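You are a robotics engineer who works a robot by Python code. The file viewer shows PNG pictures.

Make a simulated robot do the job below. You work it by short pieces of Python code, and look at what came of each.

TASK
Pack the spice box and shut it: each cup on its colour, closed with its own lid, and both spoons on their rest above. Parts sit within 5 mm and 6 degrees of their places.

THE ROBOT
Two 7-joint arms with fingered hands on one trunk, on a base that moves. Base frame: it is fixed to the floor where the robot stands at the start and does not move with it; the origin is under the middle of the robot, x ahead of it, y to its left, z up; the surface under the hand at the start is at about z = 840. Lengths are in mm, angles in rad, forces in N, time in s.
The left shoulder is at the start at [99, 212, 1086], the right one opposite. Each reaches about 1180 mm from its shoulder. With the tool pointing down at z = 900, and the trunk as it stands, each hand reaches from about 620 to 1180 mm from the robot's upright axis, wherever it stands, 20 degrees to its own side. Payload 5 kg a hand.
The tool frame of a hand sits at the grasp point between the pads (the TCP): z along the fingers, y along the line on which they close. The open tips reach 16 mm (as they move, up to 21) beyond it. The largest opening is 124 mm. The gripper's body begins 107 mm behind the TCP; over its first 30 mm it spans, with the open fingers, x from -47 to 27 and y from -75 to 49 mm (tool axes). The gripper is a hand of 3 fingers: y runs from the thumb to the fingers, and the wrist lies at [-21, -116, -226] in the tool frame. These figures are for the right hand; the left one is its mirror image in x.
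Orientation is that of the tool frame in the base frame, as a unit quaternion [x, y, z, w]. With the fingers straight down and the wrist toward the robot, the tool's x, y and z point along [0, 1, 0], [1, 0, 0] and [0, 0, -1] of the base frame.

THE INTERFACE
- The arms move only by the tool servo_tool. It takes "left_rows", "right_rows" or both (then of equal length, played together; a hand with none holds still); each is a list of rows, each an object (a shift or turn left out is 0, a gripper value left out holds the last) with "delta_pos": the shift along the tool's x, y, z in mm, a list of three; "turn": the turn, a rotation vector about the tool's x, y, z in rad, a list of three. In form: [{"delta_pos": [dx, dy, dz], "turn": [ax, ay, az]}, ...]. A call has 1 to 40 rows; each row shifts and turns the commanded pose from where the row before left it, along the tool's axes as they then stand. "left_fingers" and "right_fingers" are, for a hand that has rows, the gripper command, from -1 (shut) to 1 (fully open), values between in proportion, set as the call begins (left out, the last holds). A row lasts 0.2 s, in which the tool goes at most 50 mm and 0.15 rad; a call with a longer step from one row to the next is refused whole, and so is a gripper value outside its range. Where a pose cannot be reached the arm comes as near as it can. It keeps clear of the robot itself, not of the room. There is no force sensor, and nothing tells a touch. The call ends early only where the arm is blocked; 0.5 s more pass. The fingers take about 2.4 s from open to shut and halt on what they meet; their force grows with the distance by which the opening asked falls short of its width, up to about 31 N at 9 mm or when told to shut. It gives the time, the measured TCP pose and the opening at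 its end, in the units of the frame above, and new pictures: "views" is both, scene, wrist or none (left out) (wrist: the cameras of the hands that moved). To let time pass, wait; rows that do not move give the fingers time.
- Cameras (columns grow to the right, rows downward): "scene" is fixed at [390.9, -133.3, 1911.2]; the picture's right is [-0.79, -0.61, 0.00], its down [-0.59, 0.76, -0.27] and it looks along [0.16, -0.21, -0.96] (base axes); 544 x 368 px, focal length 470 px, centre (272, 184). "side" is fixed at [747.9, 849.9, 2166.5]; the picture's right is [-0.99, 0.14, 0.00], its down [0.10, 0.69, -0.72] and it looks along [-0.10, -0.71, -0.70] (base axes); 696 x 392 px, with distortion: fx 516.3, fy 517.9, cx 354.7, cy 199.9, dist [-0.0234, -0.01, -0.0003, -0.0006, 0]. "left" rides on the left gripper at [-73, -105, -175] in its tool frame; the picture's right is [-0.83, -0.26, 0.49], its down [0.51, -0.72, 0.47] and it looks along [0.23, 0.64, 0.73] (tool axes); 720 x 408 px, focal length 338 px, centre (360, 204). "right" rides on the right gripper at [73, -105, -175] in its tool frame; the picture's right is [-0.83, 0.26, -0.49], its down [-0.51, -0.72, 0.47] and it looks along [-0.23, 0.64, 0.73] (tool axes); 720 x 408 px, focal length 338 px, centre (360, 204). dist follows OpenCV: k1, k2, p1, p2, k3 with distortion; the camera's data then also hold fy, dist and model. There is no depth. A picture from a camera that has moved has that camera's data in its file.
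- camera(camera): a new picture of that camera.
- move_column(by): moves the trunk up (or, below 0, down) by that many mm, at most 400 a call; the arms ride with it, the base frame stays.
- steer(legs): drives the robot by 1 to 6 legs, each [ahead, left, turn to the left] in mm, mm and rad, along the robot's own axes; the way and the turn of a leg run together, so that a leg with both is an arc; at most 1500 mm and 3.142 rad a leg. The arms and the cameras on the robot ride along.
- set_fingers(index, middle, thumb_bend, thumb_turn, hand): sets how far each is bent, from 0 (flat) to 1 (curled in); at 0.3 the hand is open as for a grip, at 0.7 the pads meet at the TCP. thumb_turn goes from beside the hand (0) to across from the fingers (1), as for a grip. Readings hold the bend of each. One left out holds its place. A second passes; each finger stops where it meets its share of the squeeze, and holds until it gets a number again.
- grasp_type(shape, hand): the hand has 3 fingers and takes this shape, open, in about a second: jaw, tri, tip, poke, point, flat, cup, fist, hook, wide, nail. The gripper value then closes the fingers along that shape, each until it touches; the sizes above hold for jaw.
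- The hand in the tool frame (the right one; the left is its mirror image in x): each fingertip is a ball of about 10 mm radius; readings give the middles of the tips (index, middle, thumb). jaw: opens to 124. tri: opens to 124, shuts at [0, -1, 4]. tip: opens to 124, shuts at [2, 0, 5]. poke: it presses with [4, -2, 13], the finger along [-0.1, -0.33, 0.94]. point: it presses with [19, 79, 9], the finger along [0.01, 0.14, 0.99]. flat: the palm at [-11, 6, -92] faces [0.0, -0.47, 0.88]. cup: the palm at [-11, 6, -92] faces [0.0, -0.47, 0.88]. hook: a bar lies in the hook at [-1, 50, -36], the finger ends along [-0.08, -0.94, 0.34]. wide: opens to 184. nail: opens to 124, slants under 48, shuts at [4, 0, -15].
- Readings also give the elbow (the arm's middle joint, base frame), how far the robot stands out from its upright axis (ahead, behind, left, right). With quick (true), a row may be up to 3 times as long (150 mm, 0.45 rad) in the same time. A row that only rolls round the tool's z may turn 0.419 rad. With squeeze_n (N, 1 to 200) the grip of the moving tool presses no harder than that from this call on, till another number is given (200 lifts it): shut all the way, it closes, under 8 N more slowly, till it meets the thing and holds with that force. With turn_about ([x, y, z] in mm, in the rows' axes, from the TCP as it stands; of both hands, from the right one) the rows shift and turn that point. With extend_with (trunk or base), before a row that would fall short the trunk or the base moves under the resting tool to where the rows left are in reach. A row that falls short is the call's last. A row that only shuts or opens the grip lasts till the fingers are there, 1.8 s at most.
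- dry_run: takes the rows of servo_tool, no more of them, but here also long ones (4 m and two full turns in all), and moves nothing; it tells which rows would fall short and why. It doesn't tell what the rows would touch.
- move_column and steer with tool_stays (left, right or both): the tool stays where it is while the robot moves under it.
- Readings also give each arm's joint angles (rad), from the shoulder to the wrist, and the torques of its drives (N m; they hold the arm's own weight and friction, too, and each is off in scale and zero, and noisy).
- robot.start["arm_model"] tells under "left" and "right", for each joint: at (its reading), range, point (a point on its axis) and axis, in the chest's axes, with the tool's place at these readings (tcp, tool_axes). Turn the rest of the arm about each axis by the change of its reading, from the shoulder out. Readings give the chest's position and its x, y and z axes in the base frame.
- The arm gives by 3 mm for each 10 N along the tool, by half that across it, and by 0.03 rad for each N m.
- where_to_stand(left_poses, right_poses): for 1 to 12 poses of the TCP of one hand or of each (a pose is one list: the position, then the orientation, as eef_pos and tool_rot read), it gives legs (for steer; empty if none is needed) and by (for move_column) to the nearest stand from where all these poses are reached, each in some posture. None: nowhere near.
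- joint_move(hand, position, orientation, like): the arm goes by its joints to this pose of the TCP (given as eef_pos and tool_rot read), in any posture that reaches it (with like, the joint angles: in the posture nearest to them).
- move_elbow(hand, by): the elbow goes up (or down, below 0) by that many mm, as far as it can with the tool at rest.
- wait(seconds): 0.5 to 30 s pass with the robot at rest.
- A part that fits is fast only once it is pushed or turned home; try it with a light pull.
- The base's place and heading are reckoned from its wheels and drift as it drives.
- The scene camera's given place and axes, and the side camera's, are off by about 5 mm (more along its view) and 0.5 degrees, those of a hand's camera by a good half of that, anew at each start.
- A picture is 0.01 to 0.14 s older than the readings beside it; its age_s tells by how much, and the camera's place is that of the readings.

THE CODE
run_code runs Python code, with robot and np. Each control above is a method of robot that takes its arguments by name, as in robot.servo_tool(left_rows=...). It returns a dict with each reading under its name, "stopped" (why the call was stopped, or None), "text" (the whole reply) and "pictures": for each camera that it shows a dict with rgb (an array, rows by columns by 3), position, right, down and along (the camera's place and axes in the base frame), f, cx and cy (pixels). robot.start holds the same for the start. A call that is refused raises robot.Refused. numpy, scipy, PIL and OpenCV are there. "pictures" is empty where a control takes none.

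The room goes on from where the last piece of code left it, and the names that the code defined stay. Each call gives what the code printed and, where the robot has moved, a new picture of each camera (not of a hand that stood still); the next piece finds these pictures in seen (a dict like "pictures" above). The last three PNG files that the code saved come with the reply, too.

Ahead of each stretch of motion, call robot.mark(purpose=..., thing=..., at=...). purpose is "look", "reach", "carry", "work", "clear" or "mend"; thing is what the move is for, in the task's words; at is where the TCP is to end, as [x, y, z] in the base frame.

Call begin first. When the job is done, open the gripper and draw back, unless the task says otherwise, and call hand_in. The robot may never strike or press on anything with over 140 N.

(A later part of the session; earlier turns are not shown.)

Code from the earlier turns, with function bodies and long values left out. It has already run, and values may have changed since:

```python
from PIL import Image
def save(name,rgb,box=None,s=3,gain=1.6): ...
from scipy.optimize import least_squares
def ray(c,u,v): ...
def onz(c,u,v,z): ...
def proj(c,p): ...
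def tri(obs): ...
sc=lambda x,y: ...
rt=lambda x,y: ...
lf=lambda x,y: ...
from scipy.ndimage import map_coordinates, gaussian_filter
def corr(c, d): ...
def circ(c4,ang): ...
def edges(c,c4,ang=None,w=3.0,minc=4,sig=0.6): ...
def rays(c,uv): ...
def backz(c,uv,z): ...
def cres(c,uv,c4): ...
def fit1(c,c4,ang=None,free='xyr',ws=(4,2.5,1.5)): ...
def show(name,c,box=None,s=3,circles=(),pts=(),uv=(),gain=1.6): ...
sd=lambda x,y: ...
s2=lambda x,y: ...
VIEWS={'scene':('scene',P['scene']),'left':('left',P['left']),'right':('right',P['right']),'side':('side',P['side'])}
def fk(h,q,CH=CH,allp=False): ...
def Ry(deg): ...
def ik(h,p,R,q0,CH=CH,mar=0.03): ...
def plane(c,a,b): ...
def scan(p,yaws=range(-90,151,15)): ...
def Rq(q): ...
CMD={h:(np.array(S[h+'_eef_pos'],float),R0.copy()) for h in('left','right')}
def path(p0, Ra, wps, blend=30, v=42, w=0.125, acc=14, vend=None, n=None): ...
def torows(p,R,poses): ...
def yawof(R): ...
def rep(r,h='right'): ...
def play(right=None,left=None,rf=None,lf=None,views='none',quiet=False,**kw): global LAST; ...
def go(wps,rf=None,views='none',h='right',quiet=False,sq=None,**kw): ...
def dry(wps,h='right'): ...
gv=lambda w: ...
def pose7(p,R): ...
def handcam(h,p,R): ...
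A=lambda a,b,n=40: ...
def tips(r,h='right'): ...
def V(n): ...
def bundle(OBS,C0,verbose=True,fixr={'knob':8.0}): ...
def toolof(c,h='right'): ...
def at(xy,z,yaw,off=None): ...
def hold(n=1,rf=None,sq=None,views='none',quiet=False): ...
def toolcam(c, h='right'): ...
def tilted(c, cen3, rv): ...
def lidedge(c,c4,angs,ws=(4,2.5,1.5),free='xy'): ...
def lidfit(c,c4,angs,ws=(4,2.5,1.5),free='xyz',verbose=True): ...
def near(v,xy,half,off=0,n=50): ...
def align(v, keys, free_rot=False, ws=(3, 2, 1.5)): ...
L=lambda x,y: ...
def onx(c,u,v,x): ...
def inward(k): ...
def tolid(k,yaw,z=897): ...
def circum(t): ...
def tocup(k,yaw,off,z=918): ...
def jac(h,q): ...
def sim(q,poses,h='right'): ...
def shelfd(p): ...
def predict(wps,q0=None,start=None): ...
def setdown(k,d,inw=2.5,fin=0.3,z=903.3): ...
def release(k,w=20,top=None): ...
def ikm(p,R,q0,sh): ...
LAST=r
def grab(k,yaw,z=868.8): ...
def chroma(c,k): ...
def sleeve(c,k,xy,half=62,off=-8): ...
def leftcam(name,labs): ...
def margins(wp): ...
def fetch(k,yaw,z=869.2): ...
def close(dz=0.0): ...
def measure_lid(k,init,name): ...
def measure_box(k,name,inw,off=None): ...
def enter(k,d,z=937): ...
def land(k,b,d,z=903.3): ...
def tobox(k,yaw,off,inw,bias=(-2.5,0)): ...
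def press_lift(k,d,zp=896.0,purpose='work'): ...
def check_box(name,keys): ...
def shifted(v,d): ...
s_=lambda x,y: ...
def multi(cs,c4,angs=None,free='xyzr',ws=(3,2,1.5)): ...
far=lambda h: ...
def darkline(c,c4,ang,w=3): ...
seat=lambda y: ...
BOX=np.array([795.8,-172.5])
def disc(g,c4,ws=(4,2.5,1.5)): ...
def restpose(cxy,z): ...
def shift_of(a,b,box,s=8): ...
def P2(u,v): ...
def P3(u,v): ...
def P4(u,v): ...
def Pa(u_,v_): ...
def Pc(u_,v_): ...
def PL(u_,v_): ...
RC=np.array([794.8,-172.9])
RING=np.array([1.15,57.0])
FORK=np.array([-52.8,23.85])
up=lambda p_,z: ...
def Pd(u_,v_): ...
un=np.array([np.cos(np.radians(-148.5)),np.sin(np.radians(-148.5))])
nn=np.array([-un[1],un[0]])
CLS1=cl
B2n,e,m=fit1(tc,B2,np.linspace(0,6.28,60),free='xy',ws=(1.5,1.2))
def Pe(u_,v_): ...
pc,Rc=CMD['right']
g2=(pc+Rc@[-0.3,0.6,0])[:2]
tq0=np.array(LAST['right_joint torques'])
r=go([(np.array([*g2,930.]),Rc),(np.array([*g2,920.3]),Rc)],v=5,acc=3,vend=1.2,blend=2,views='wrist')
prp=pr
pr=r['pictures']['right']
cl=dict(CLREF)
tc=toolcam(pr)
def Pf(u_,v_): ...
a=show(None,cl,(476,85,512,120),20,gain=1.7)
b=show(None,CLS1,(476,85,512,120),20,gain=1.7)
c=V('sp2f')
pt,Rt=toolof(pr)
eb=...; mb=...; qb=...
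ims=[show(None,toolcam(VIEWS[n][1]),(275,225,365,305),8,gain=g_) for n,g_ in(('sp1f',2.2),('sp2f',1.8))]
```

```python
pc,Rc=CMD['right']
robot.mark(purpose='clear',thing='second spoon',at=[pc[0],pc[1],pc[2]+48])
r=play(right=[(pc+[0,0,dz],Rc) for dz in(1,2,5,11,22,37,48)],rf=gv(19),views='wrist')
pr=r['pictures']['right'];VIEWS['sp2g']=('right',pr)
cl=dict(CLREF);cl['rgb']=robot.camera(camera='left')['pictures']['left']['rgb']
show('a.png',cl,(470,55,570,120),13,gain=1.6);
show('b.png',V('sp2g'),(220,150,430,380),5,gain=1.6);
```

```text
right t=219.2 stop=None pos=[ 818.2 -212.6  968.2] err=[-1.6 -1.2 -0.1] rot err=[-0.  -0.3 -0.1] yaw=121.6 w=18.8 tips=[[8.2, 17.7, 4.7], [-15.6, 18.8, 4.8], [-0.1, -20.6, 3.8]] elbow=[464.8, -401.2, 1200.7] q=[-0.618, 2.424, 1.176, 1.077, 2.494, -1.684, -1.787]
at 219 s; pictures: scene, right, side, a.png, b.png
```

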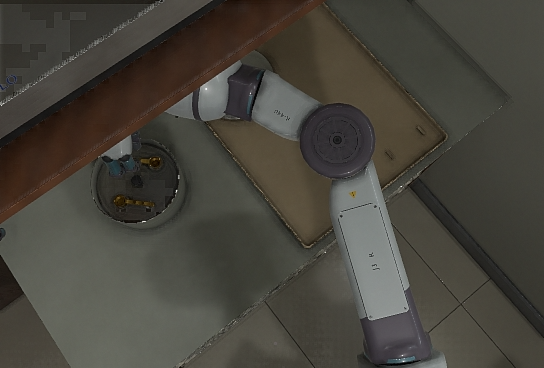

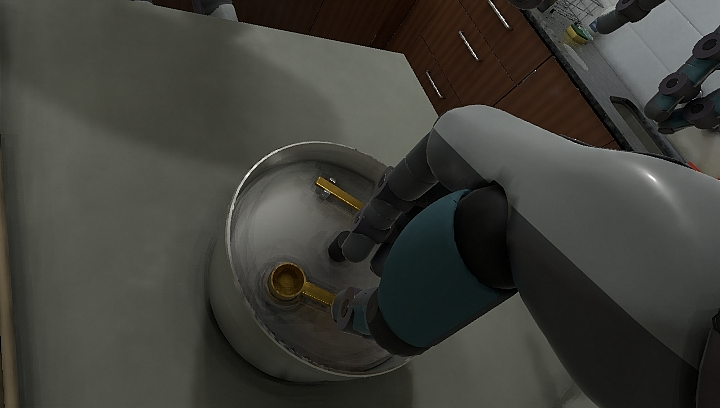

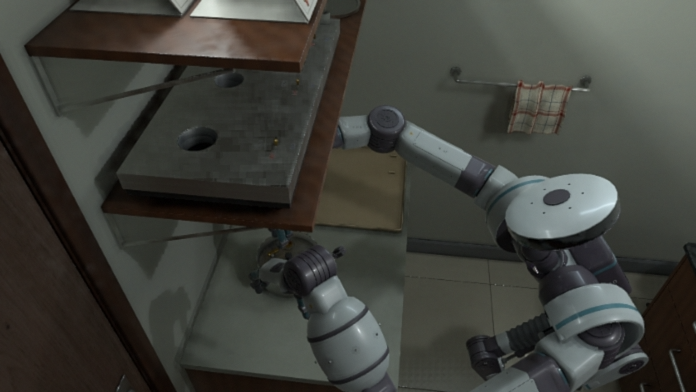

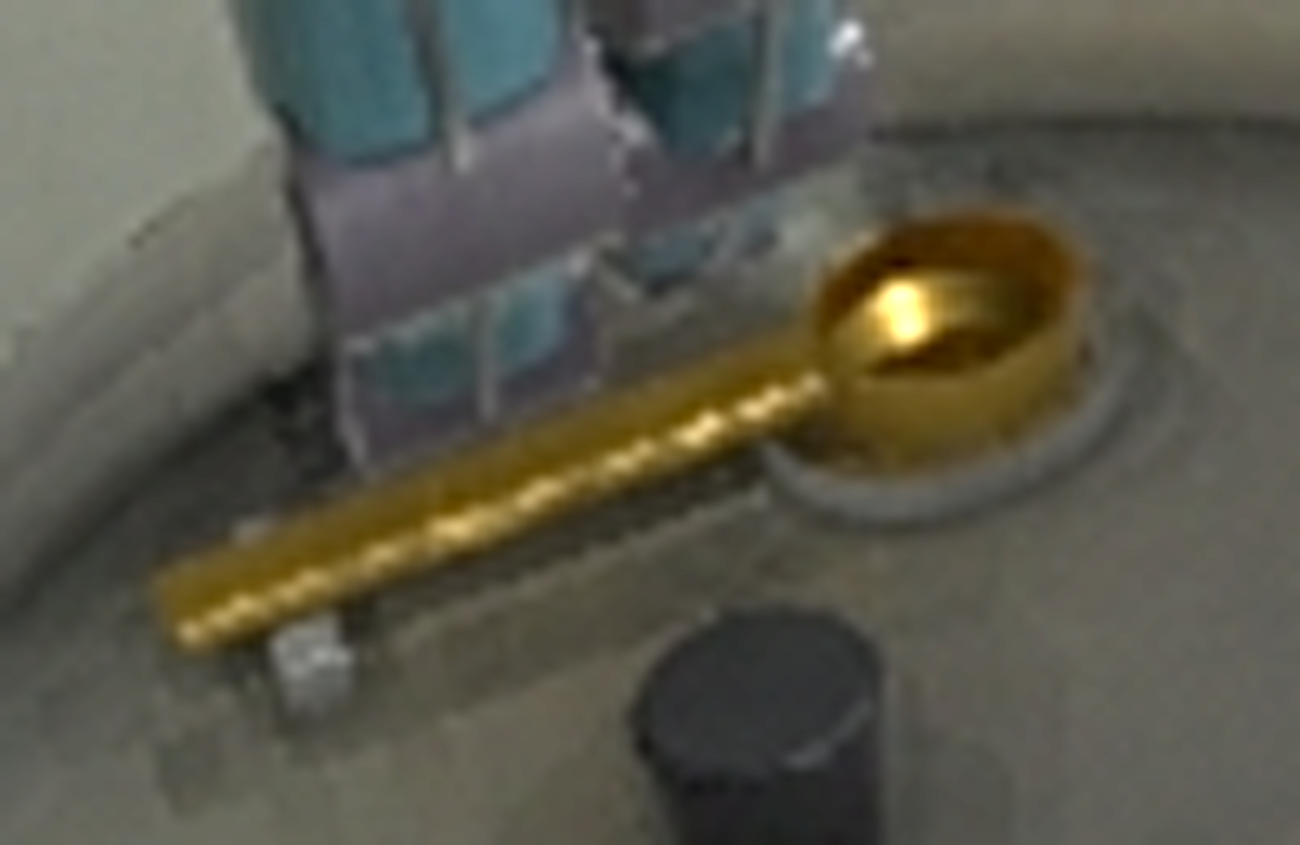

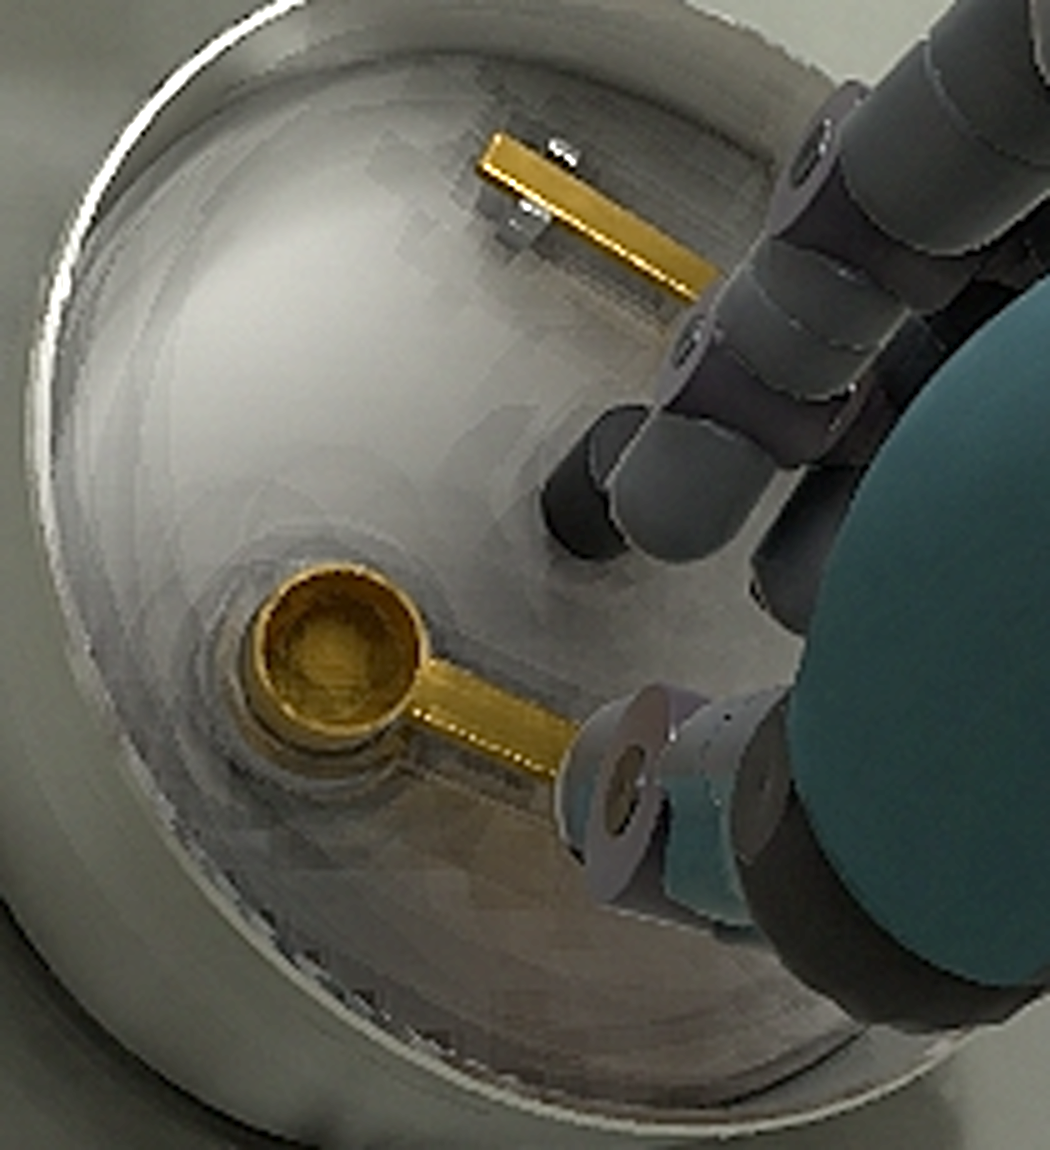

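```python
def edge_pts(c,P0,P1,n=25,w=3.0,kind='gold'):
    im=gaussian_filter(np.array(c['rgb']).astype(float),(0.5,0.5,0))
    ch=(im[...,0]-im[...,2])/(im.sum(2)/3+15) if kind=='gold' else im.sum(2)
    a,b=proj(c,np.array(P0,float)),proj(c,np.array(P1,float));t=(b-a)/np.linalg.norm(b-a);nr=np.array([t[1],-t[0]])
    s=np.arange(-w,w+.01,.05);out=[]
    for k in np.linspace(0,1,n):
        p0=a+(b-a)*k
        def smp(o):
            q_=p0+np.outer(s+o,nr)-0.5;return map_coordinates(ch,[q_[:,1],q_[:,0]],order=1)
        g=abs(smp(.6)-smp(-.6)) if kind=='gold' else smp(0)-0.5*(smp(1.5)+smp(-1.5))
        i=np.argmax(g);m=(g>0.75*g[i])&(abs(s-s[i])<1.2)
        out.append(p0+nr*np.sum(s[m]*g[m])/np.sum(g[m]))
    return np.array(out)
def seatpt(sg,al,la,z): return np.r_[RC+sg*(RING+al*un+la*nn),z]     # la>0: toward the box centre
cr=V('sp2g');qb,eb,mb=fit1(cr,[*BOX,932.3,96.5],np.linspace(0,6.28,200),free='xy',ws=(4,2,1.5));print(qb,len(eb),mb)
cr['position']=cr['position']-[*(qb[:2]-BOX),0]
def lat(c,sg,a0,a1,la,kind,z=917,w=2.0):
    e=edge_pts(c,seatpt(sg,a0,la,z),seatpt(sg,a1,la,z),w=w,kind=kind)
    q_=(backz(c,e,z)[:,:2]-RC)*sg-RING;al,l=q_@un,q_@nn
    k=least_squares(lambda k:k[0]+k[1]*(al-al.mean())-l,[np.median(l),0],loss='cauchy',f_scale=.3).x
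    d=seatpt(sg,(a0+a1)/2,la,z)-c['position'];sl=(d[:2]*sg)@nn/-d[2]
    print(f'  along {a0}-{a1} {kind}: lateral {k[0]:.2f} at {al.mean():.0f}, slope {np.degrees(k[1]):.1f} deg; apparent shift per mm higher {sl:.2f}');return e
print('spoon1 left');E=[lat(cl,1,18,72,4,'gold'),lat(cl,1,18,55,-4,'hi')]
print('spoon1 right');E2=[lat(cr,1,40,75,-4,'gold'),lat(cr,1,40,75,4,'hi')]
print('spoon2 left');E+=[lat(cl,-1,18,72,-6.5,'gold'),lat(cl,-1,18,72,1,'hi')]
print('spoon2 right');E2+=[lat(cr,-1,15,34,4,'gold'),lat(cr,-1,15,34,-4,'hi')]
show('a.png',cl,(470,55,610,175),9,gain=1.6,uv=np.vstack(E));show('b.png',cr,(250,165,380,320),7,gain=1.6,uv=np.vstack(E2));
```

```text
[ 797.2 -173.6  932.3   96.5] 76 0.5669573677938697
spoon1 left
  along 18-72 gold: lateral 5.19 at 46, slope -1.0 deg; apparent shift per mm higher 0.76
  along 18-55 hi: lateral -4.13 at 37, slope -0.6 deg; apparent shift per mm higher 0.74
spoon1 right
  along 40-75 gold: lateral -4.25 at 58, slope -3.6 deg; apparent shift per mm higher -0.88
  along 40-75 hi: lateral 5.81 at 58, slope -0.8 deg; apparent shift per mm higher -0.84
spoon2 left
  along 18-72 gold: lateral -7.77 at 45, slope -2.9 deg; apparent shift per mm higher -1.04
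  along 18-72 hi: lateral 1.62 at 45, slope -2.6 deg; apparent shift per mm higher -1.02
spoon2 right
  along 15-34 gold: lateral 5.32 at 25, slope 1.1 deg; apparent shift per mm higher 0.46
  along 15-34 hi: lateral -3.13 at 25, slope 2.9 deg; apparent shift per mm higher 0.42
at 219 s; pictures: a.png, b.png
```

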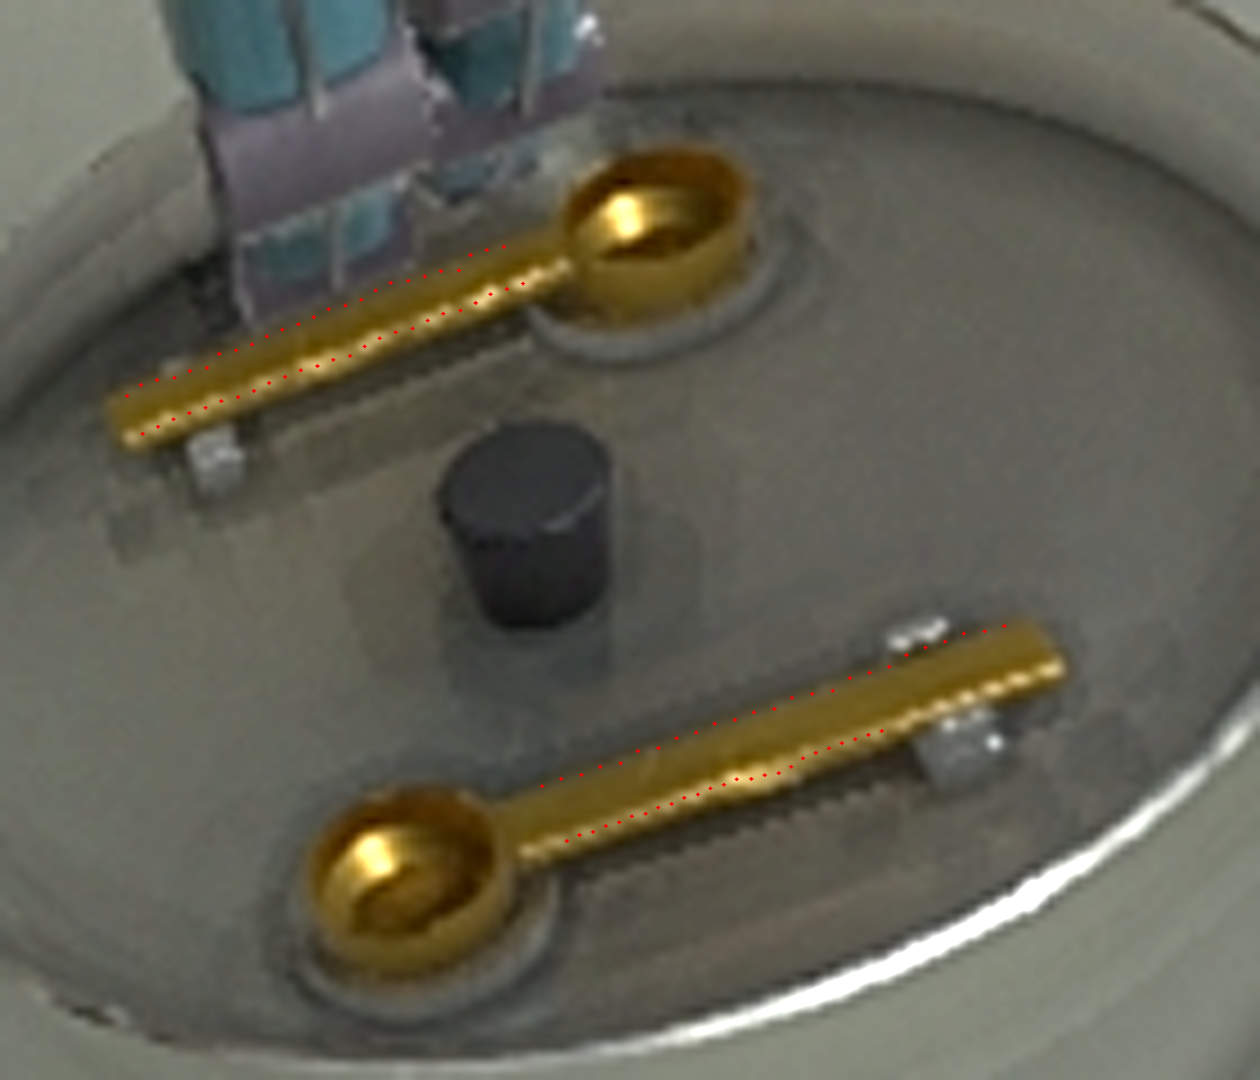

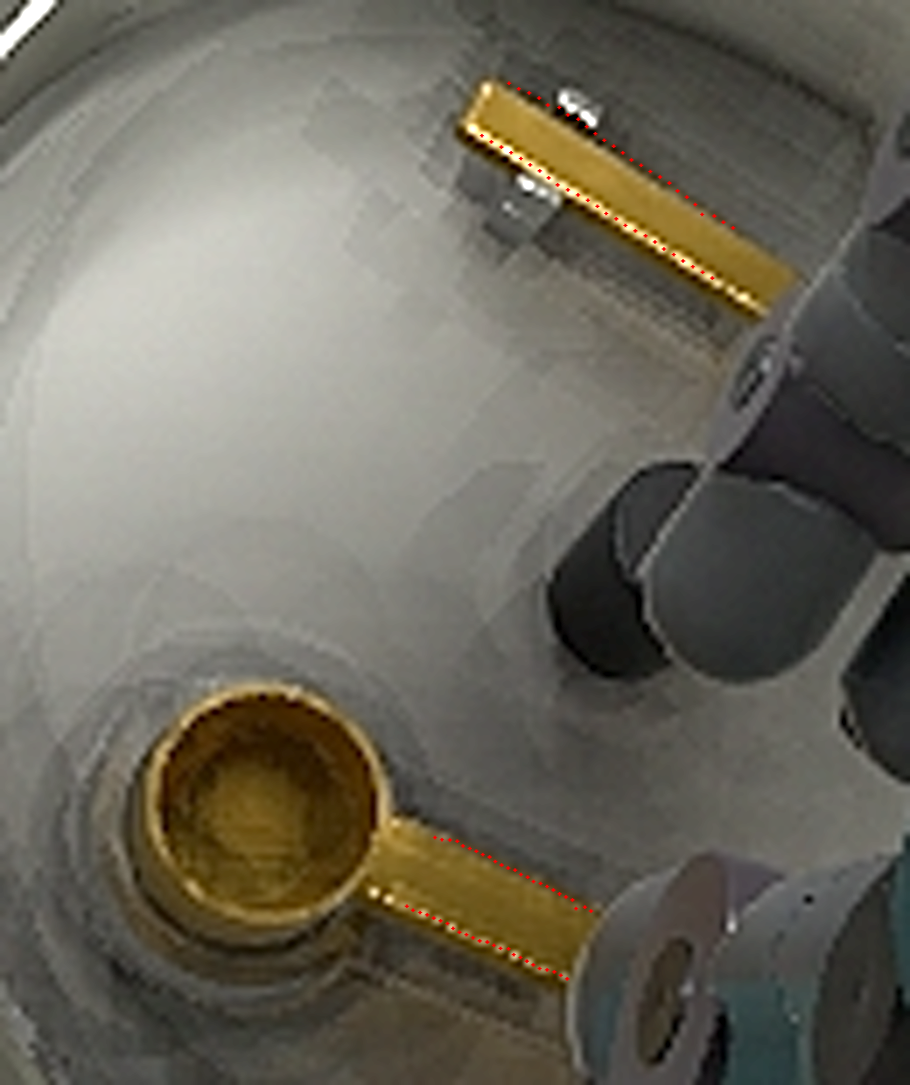

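```python
pc,Rc=CMD['right'];g3=(pc+Rc@[0,-0.8,0])[:2]
robot.mark(purpose='mend',thing='second spoon',at=[g3[0],g3[1],923])
tq0=np.array(LAST['right_joint torques'])
r=go([(np.array([*g3,923.]),Rc)],v=14,acc=6,vend=2.5,views='wrist')
print(np.array(r['right_joint torques'])-tq0,r['right_bend'])
pr=r['pictures']['right'];VIEWS['sp2h']=('right',pr)
print(shift_of(VIEWS['sp2f'][1],pr,(296,238,328,270)))
ims=[show(None,toolcam(VIEWS[n][1]),(285,215,395,315),8,gain=1.8) for n in('sp2f','sp2h')]
Image.fromarray(np.hstack(ims)).save('b.png')
for n in('sp2f','sp2h'):
    tc=toolcam(VIEWS[n][1]);e=edge_pts(tc,[19,-6,5.7],[9,-6,5.7],kind='hi',w=3);print(n,backz(tc,e,5.7).mean(0))
```

```text
right t=220.9 stop=None pos=[ 822.1 -211.9  923.2] err=[1.9 0.2 0.2] rot err=[ 0.  -0.1 -0.1] yaw=121.6 w=18.8 tips=[[8.2, 17.7, 4.7], [-15.6, 18.8, 4.8], [-0.1, -20.6, 3.8]] elbow=[471.8, -403.7, 1180.0] q=[-0.668, 2.421, 1.168, 1.087, 2.48, -1.635, -1.819]
[-1.6 -1.4  0.3  0.8  0.  -0.1  0. ] [0.64, 0.64, 0.64, 1.0]
([-1.5, -1.0], 0.91)
sp2f [14.  -5.5  5.7]
sp2h [13.9 -5.   5.7]
at 221 s; pictures: scene, right, side, b.png
```

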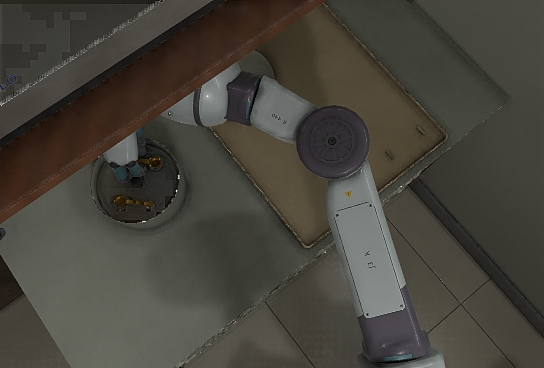

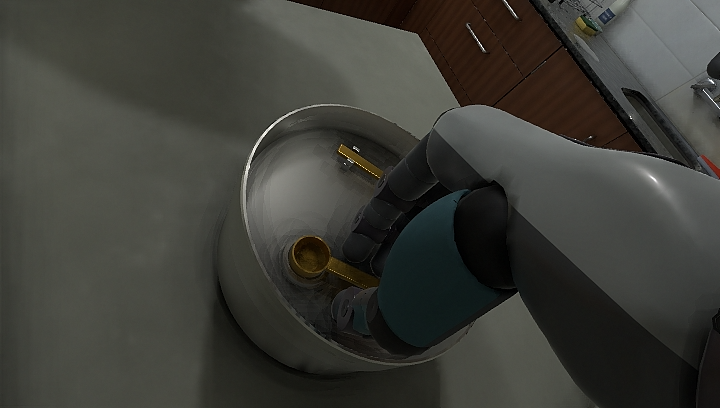

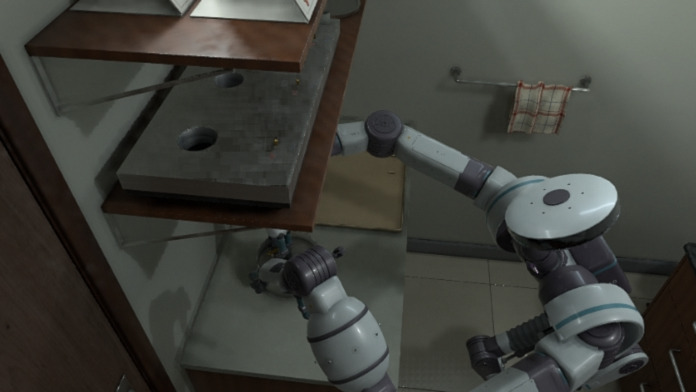

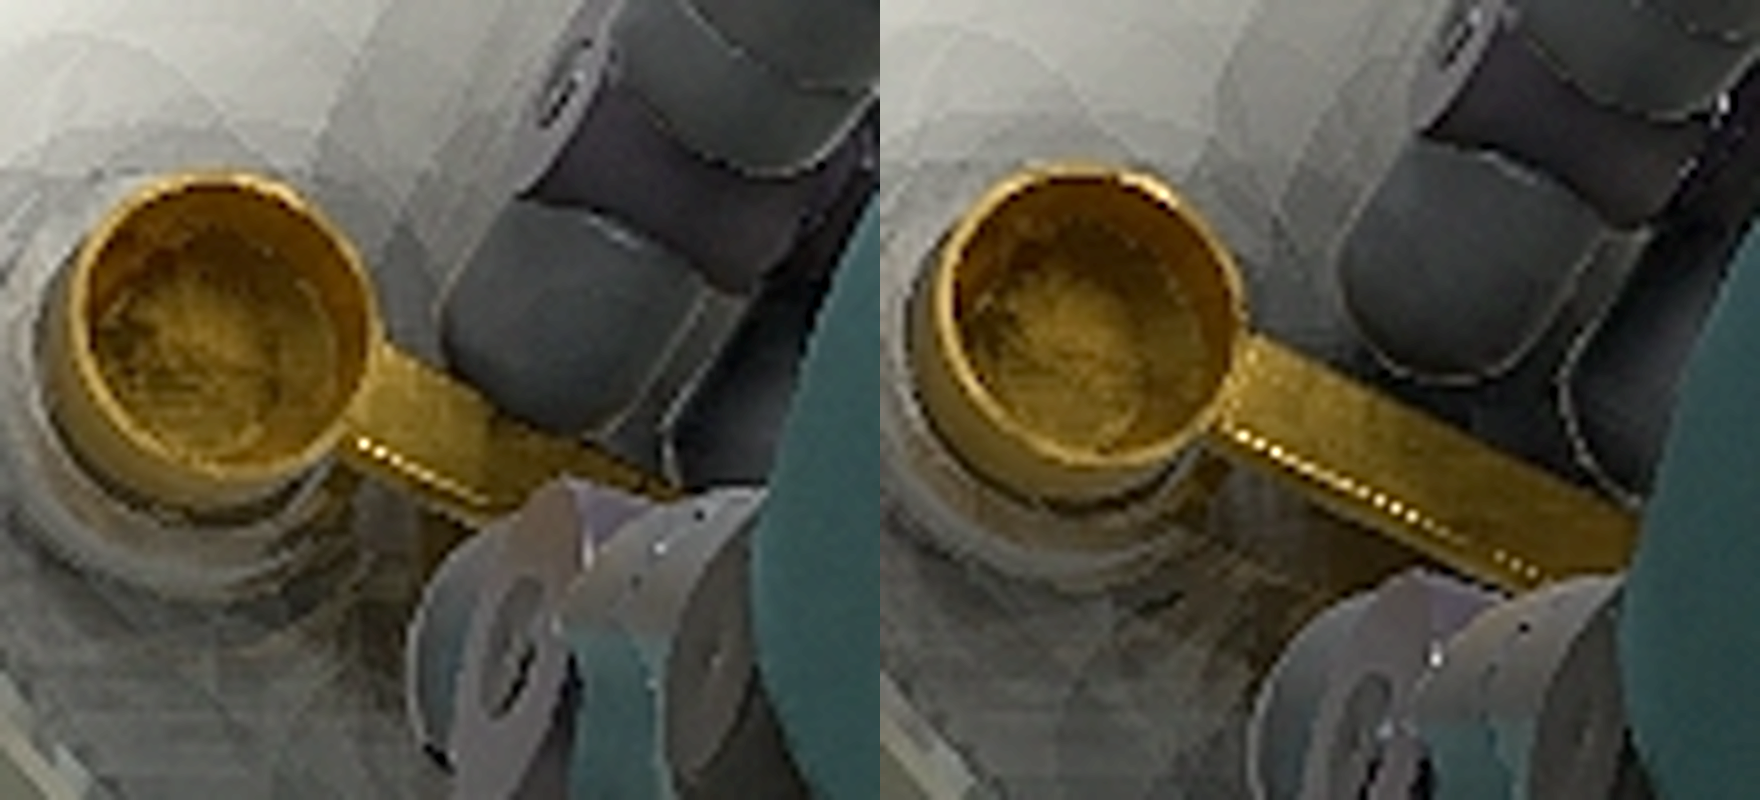

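```python
cl0=dict(CLREF);cl0['rgb']=robot.camera(camera='left')['pictures']['left']['rgb']
r=robot.set_fingers(middle=0.68,hand='right');LAST=r
print(r['right_bend'],r['right_fingertips'],r['stopped'])
cl=dict(CLREF);cl['rgb']=robot.camera(camera='left')['pictures']['left']['rgb']
pr=robot.camera(camera='right')['pictures']['right'];VIEWS['sp2i']=('right',pr)
Image.fromarray(np.vstack([show(None,c_,(470,60,570,115),12,gain=1.7) for c_ in(cl0,cl)])).save('a.png')
ims=[show(None,toolcam(VIEWS[n][1]),(285,215,395,315),8,gain=1.8) for n in('sp2h','sp2i')]
Image.fromarray(np.hstack(ims)).save('b.png')
```

```text
[0.64, 0.68, 0.64, 1.0] [[8.2, 17.7, 4.7], [-16.0, 13.2, 4.5], [-0.1, -20.6, 3.8]] None
at 222 s; pictures: scene, right, side, a.png, b.png
```

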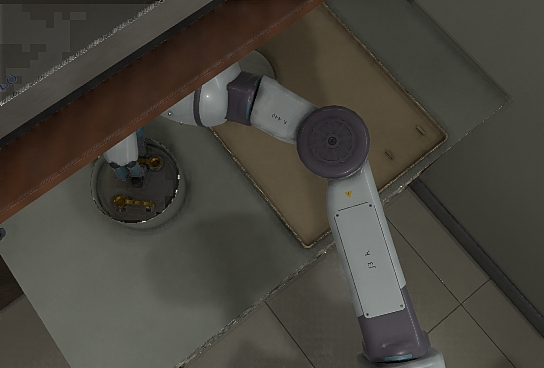

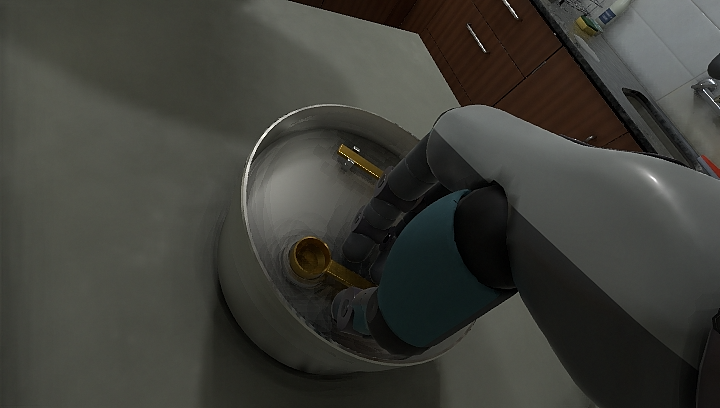

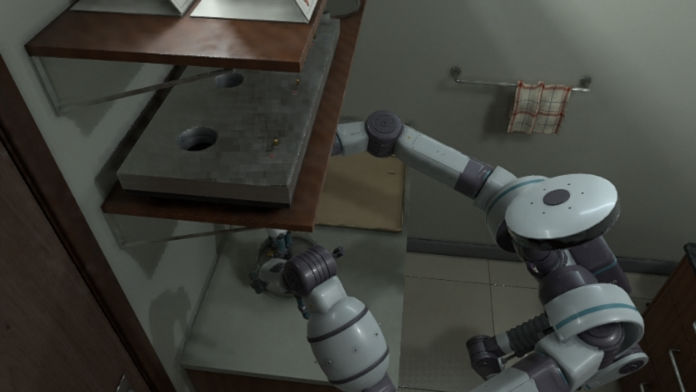

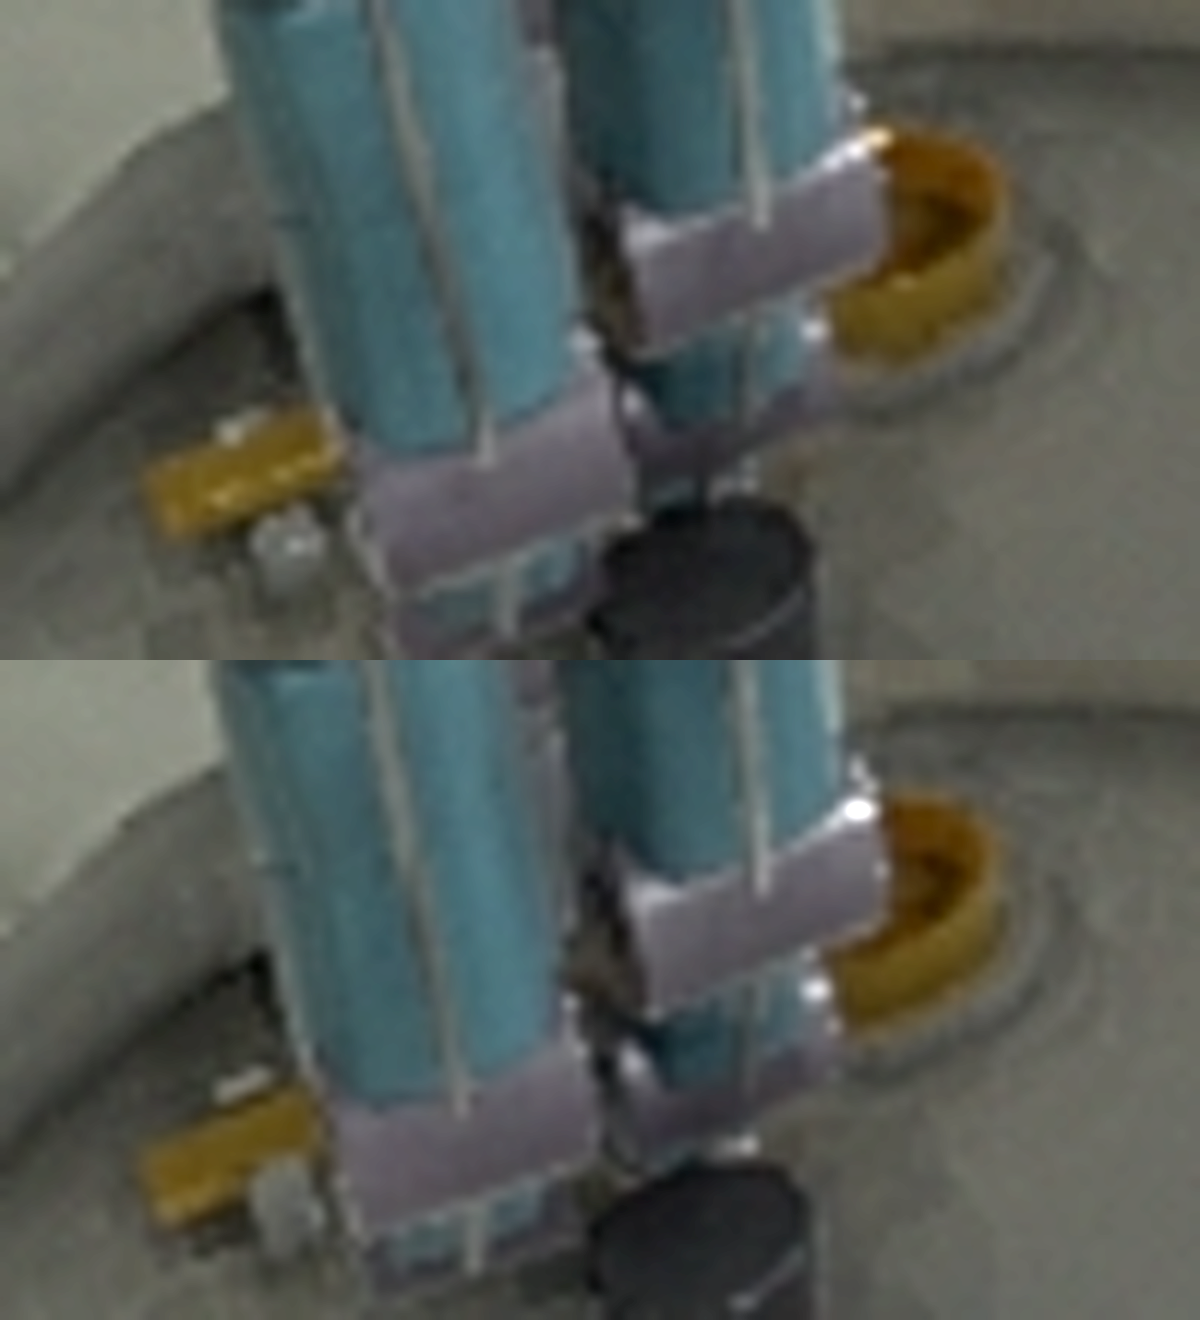

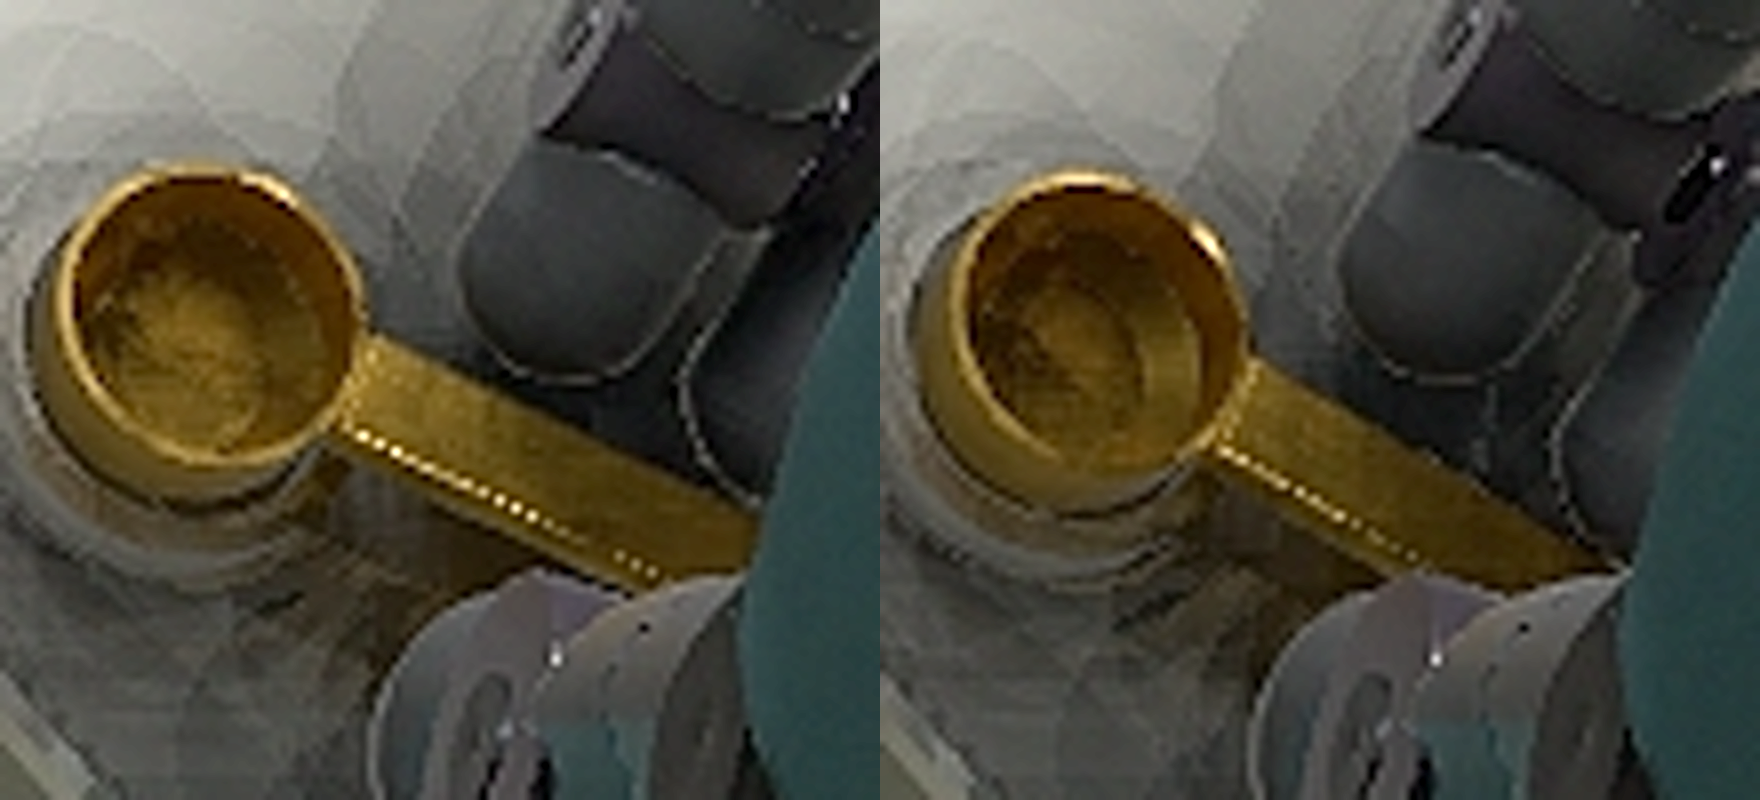

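```python
K0=np.array([796.1,-512.5,880])
good=[]
for n in VIEWS:
    if VIEWS[n][0]=='right':
        c=V(n);d=K0-c['position']
        if d@c['along']>0:
            q_=proj(c,K0)
            if 20<q_[0]<700 and 20<q_[1]<390:
                i=np.array(c['rgb'])[int(q_[1]),int(q_[0])];print(n,q_.round(),round(np.linalg.norm(d)),i,c['position'].round());good.append(n)
ims=[]
for n in['r19','r22','r25','r31','r33','r34']:
    c=V(n);q_=proj(c,K0);a=show(None,c,(q_[0]-30,q_[1]-25,q_[0]+30,q_[1]+35),8,gain=1.8,circles=[[*K0,12.5]])
    z=np.zeros((480,480,3),np.uint8);z[:a.shape[0],:a.shape[1]]=a[:480,:480];ims.append(z)
Image.fromarray(np.vstack([np.hstack(ims[:3]),np.hstack(ims[3:])])).save('a.png')
show('b.png',V('r33'),None,2,gain=1.6);
```

```text
right [326. 130.] 659 [19 19 18] [ 303. -490. 1317.]
r1 [550. 237.] 512 [89 91 88] [ 355. -639. 1106.]
r2 [599. 217.] 493 [94 97 94] [ 348. -636. 1044.]
r3 [481. 279.] 357 [4 6 5] [ 522. -579. 1098.]
r4 [497. 277.] 347 [6 6 5] [ 520. -575. 1081.]
r5 [499. 276.] 344 [7 7 6] [ 522. -575. 1078.]
r8 [564. 179.] 555 [38 40 39] [ 327. -737. 1072.]
r14 [369.  38.] 486 [25 25 24] [ 386. -660. 1096.]
r15 [483. 190.] 585 [6 5 5] [ 867.  -14. 1176.]
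r19 [340.  92.] 373 [18 19 17] [ 495. -559. 1095.]
r22 [324.  49.] 415 [19 18 17] [ 441. -514. 1094.]
r23 [494. 254.] 531 [14 14 13] [ 697.  -84. 1177.]
r24 [539. 119.] 538 [28 27 25] [ 292. -426. 1045.]
r25 [326.  37.] 434 [23 23 22] [ 456. -677. 1094.]
r26 [324.  34.] 432 [23 23 21] [ 458. -679. 1092.]
r28 [612. 263.] 460 [95 99 98] [ 367. -525. 1044.]
r29 [529. 270.] 417 [41 39 38] [ 440. -542. 1095.]
r31 [142.  89.] 310 [20 19 18] [ 629. -647. 1103.]
r34 [525. 243.] 535 [21 21 20] [ 761.  -48. 1143.]
rr1 [527. 246.] 530 [24 24 23] [ 758.  -44. 1124.]
rr2 [546. 234.] 516 [46 47 43] [ 755.  -44. 1092.]
rr1b [544. 235.] 518 [49 50 46] [ 754.  -43. 1095.]
rr3 [514. 248.] 540 [17 18 18] [ 753.  -43. 1143.]
sp1e [497. 145.] 555 [43 44 40] [ 771.  -10. 1114.]
sp1f [505. 138.] 549 [49 50 46] [ 772.   -9. 1097.]
sp1g [481. 158.] 570 [43 45 40] [ 772.   -9. 1146.]
at 222 s; pictures: a.png, b.png
```

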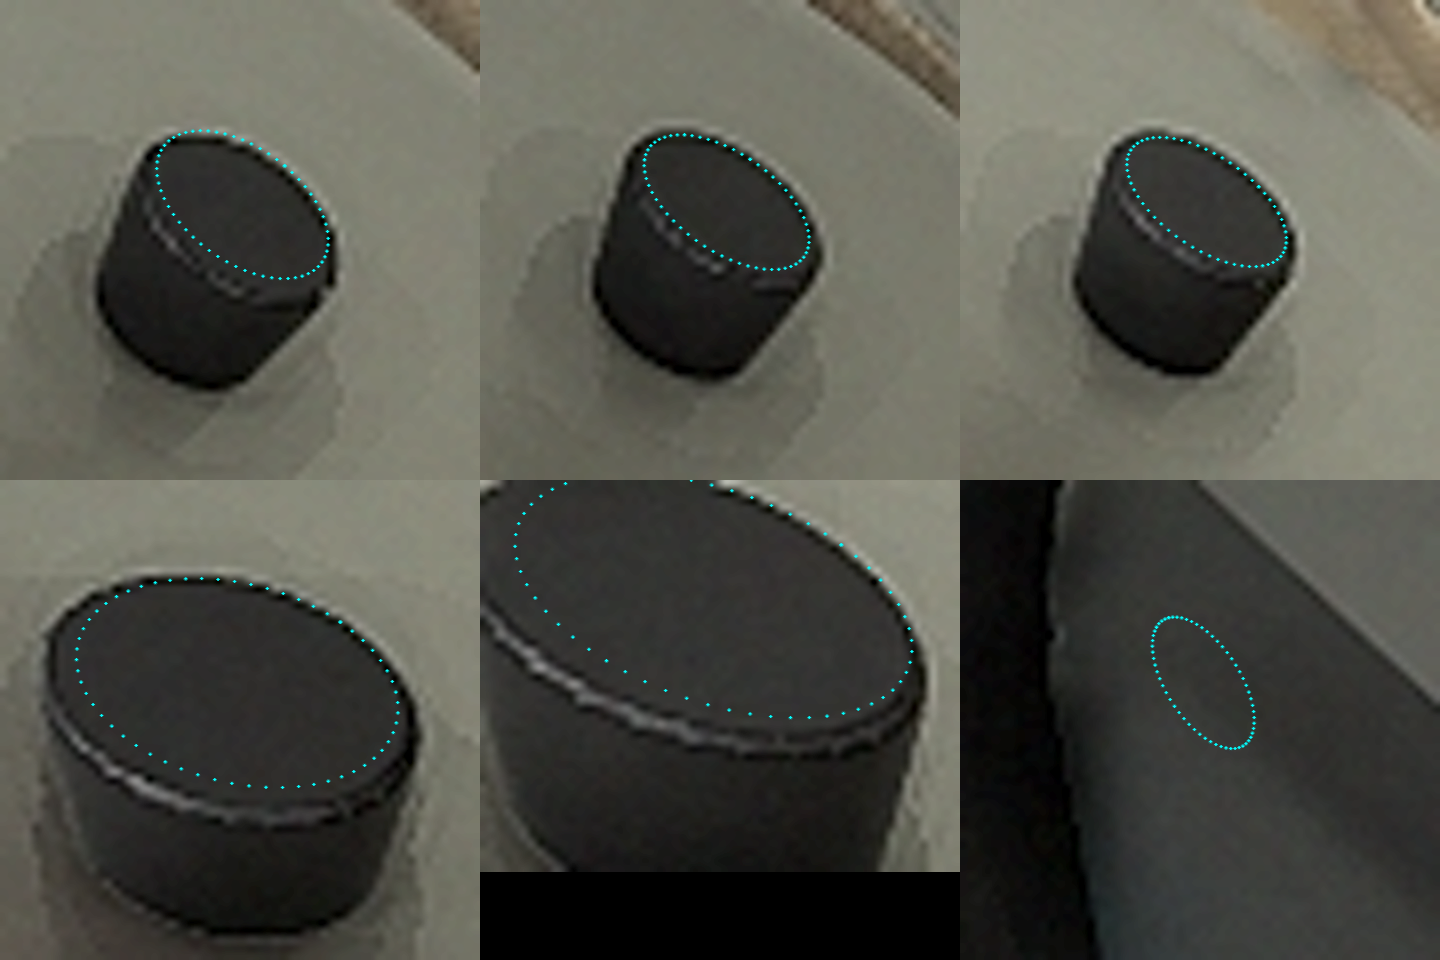

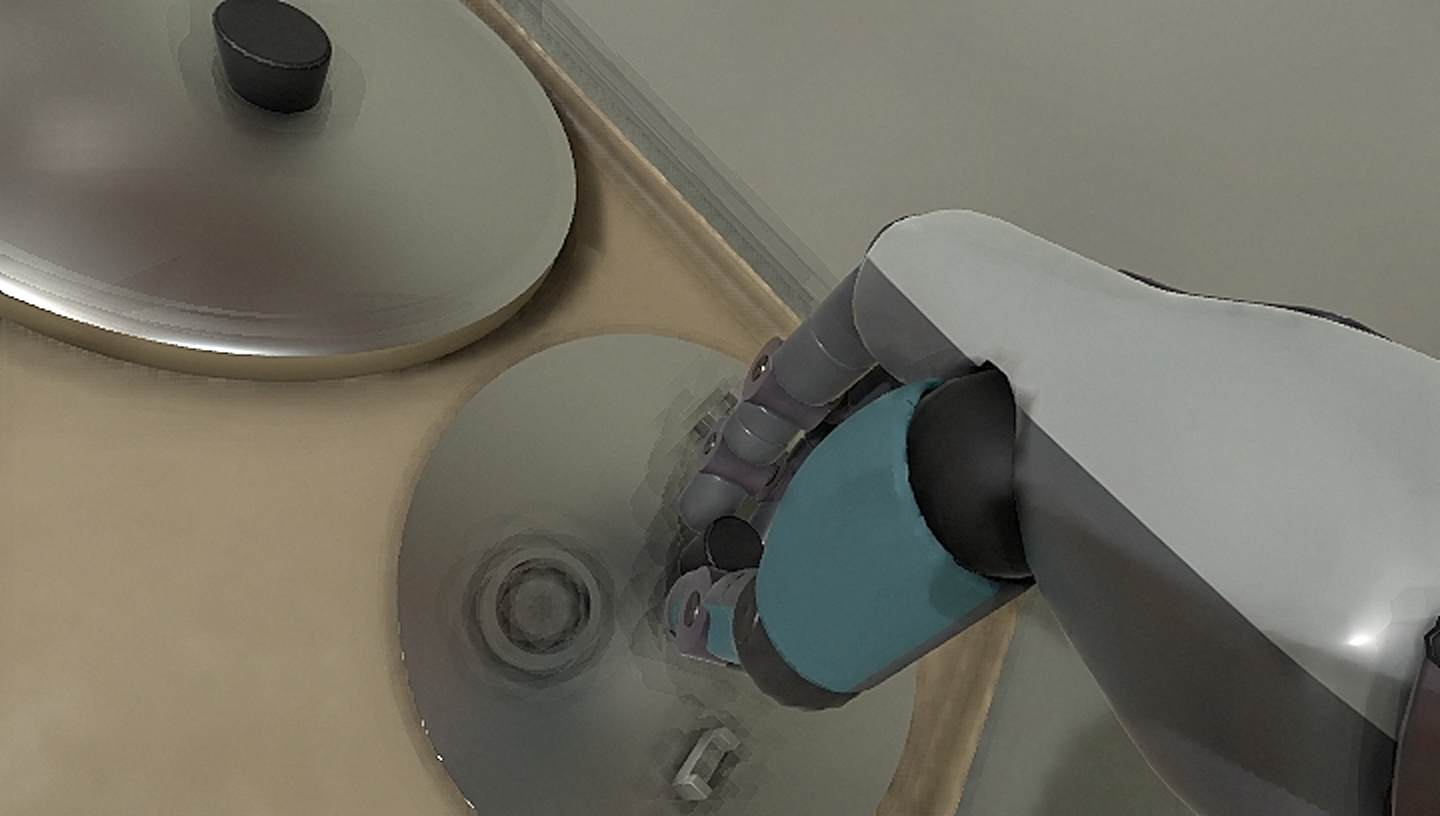

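```python
cs=[V(n) for n in['r19','r22','r25','r31','r33','r14','rr3','r34']]
cs=cs[:6]
KT=multi(cs,[795.5,-512.5,879,14.2],angs=lambda c:near(c,K0[:2],100,off=180),free='xyzr',ws=(2.5,1.5,1.2))
KB=multi(cs,[*KT[:2],859.5,11.5],angs=lambda c:near(c,K0[:2],70),free='zr',ws=(3,2,1.5))
LT=multi(cs,[*KT[:2],857,99],angs=lambda c:near(c,K0[:2],110,off=180,n=90),free='xyzr',ws=(4,2.5,1.5))
LB=multi(cs,[*LT[:2],845.5,LT[3]],angs=lambda c:near(c,K0[:2],60,n=60),free='z',ws=(4,2.5,1.5))
a=show(None,V('r31'),(0,0,330,260),3,gain=1.6,circles=[KT,KB,LT,LB]);b=show(None,V('r19'),(220,20,450,280),3,gain=1.6,circles=[KT,KB,LT,LB])
Image.fromarray(np.hstack([a,b])).save('a.png')
```

```text
[ 794.6 -513.2  879.7   14.6] [(42, 50), (49, 50), (50, 50), (50, 50), (9, 18), (41, 50)]
[ 794.6 -513.2  860.2   12.2] [(43, 50), (50, 50), (50, 50), (49, 50), (26, 50), (50, 50)]
[ 795.1 -512.9  858.4  100.5] [(71, 87), (81, 82), (53, 57), (68, 68), (3, 28), (63, 70)]
[ 795.1 -512.9  843.7  100.5] [(45, 58), (55, 60), (56, 56), (20, 47), (22, 44), (55, 60)]
at 222 s; pictures: a.png
```

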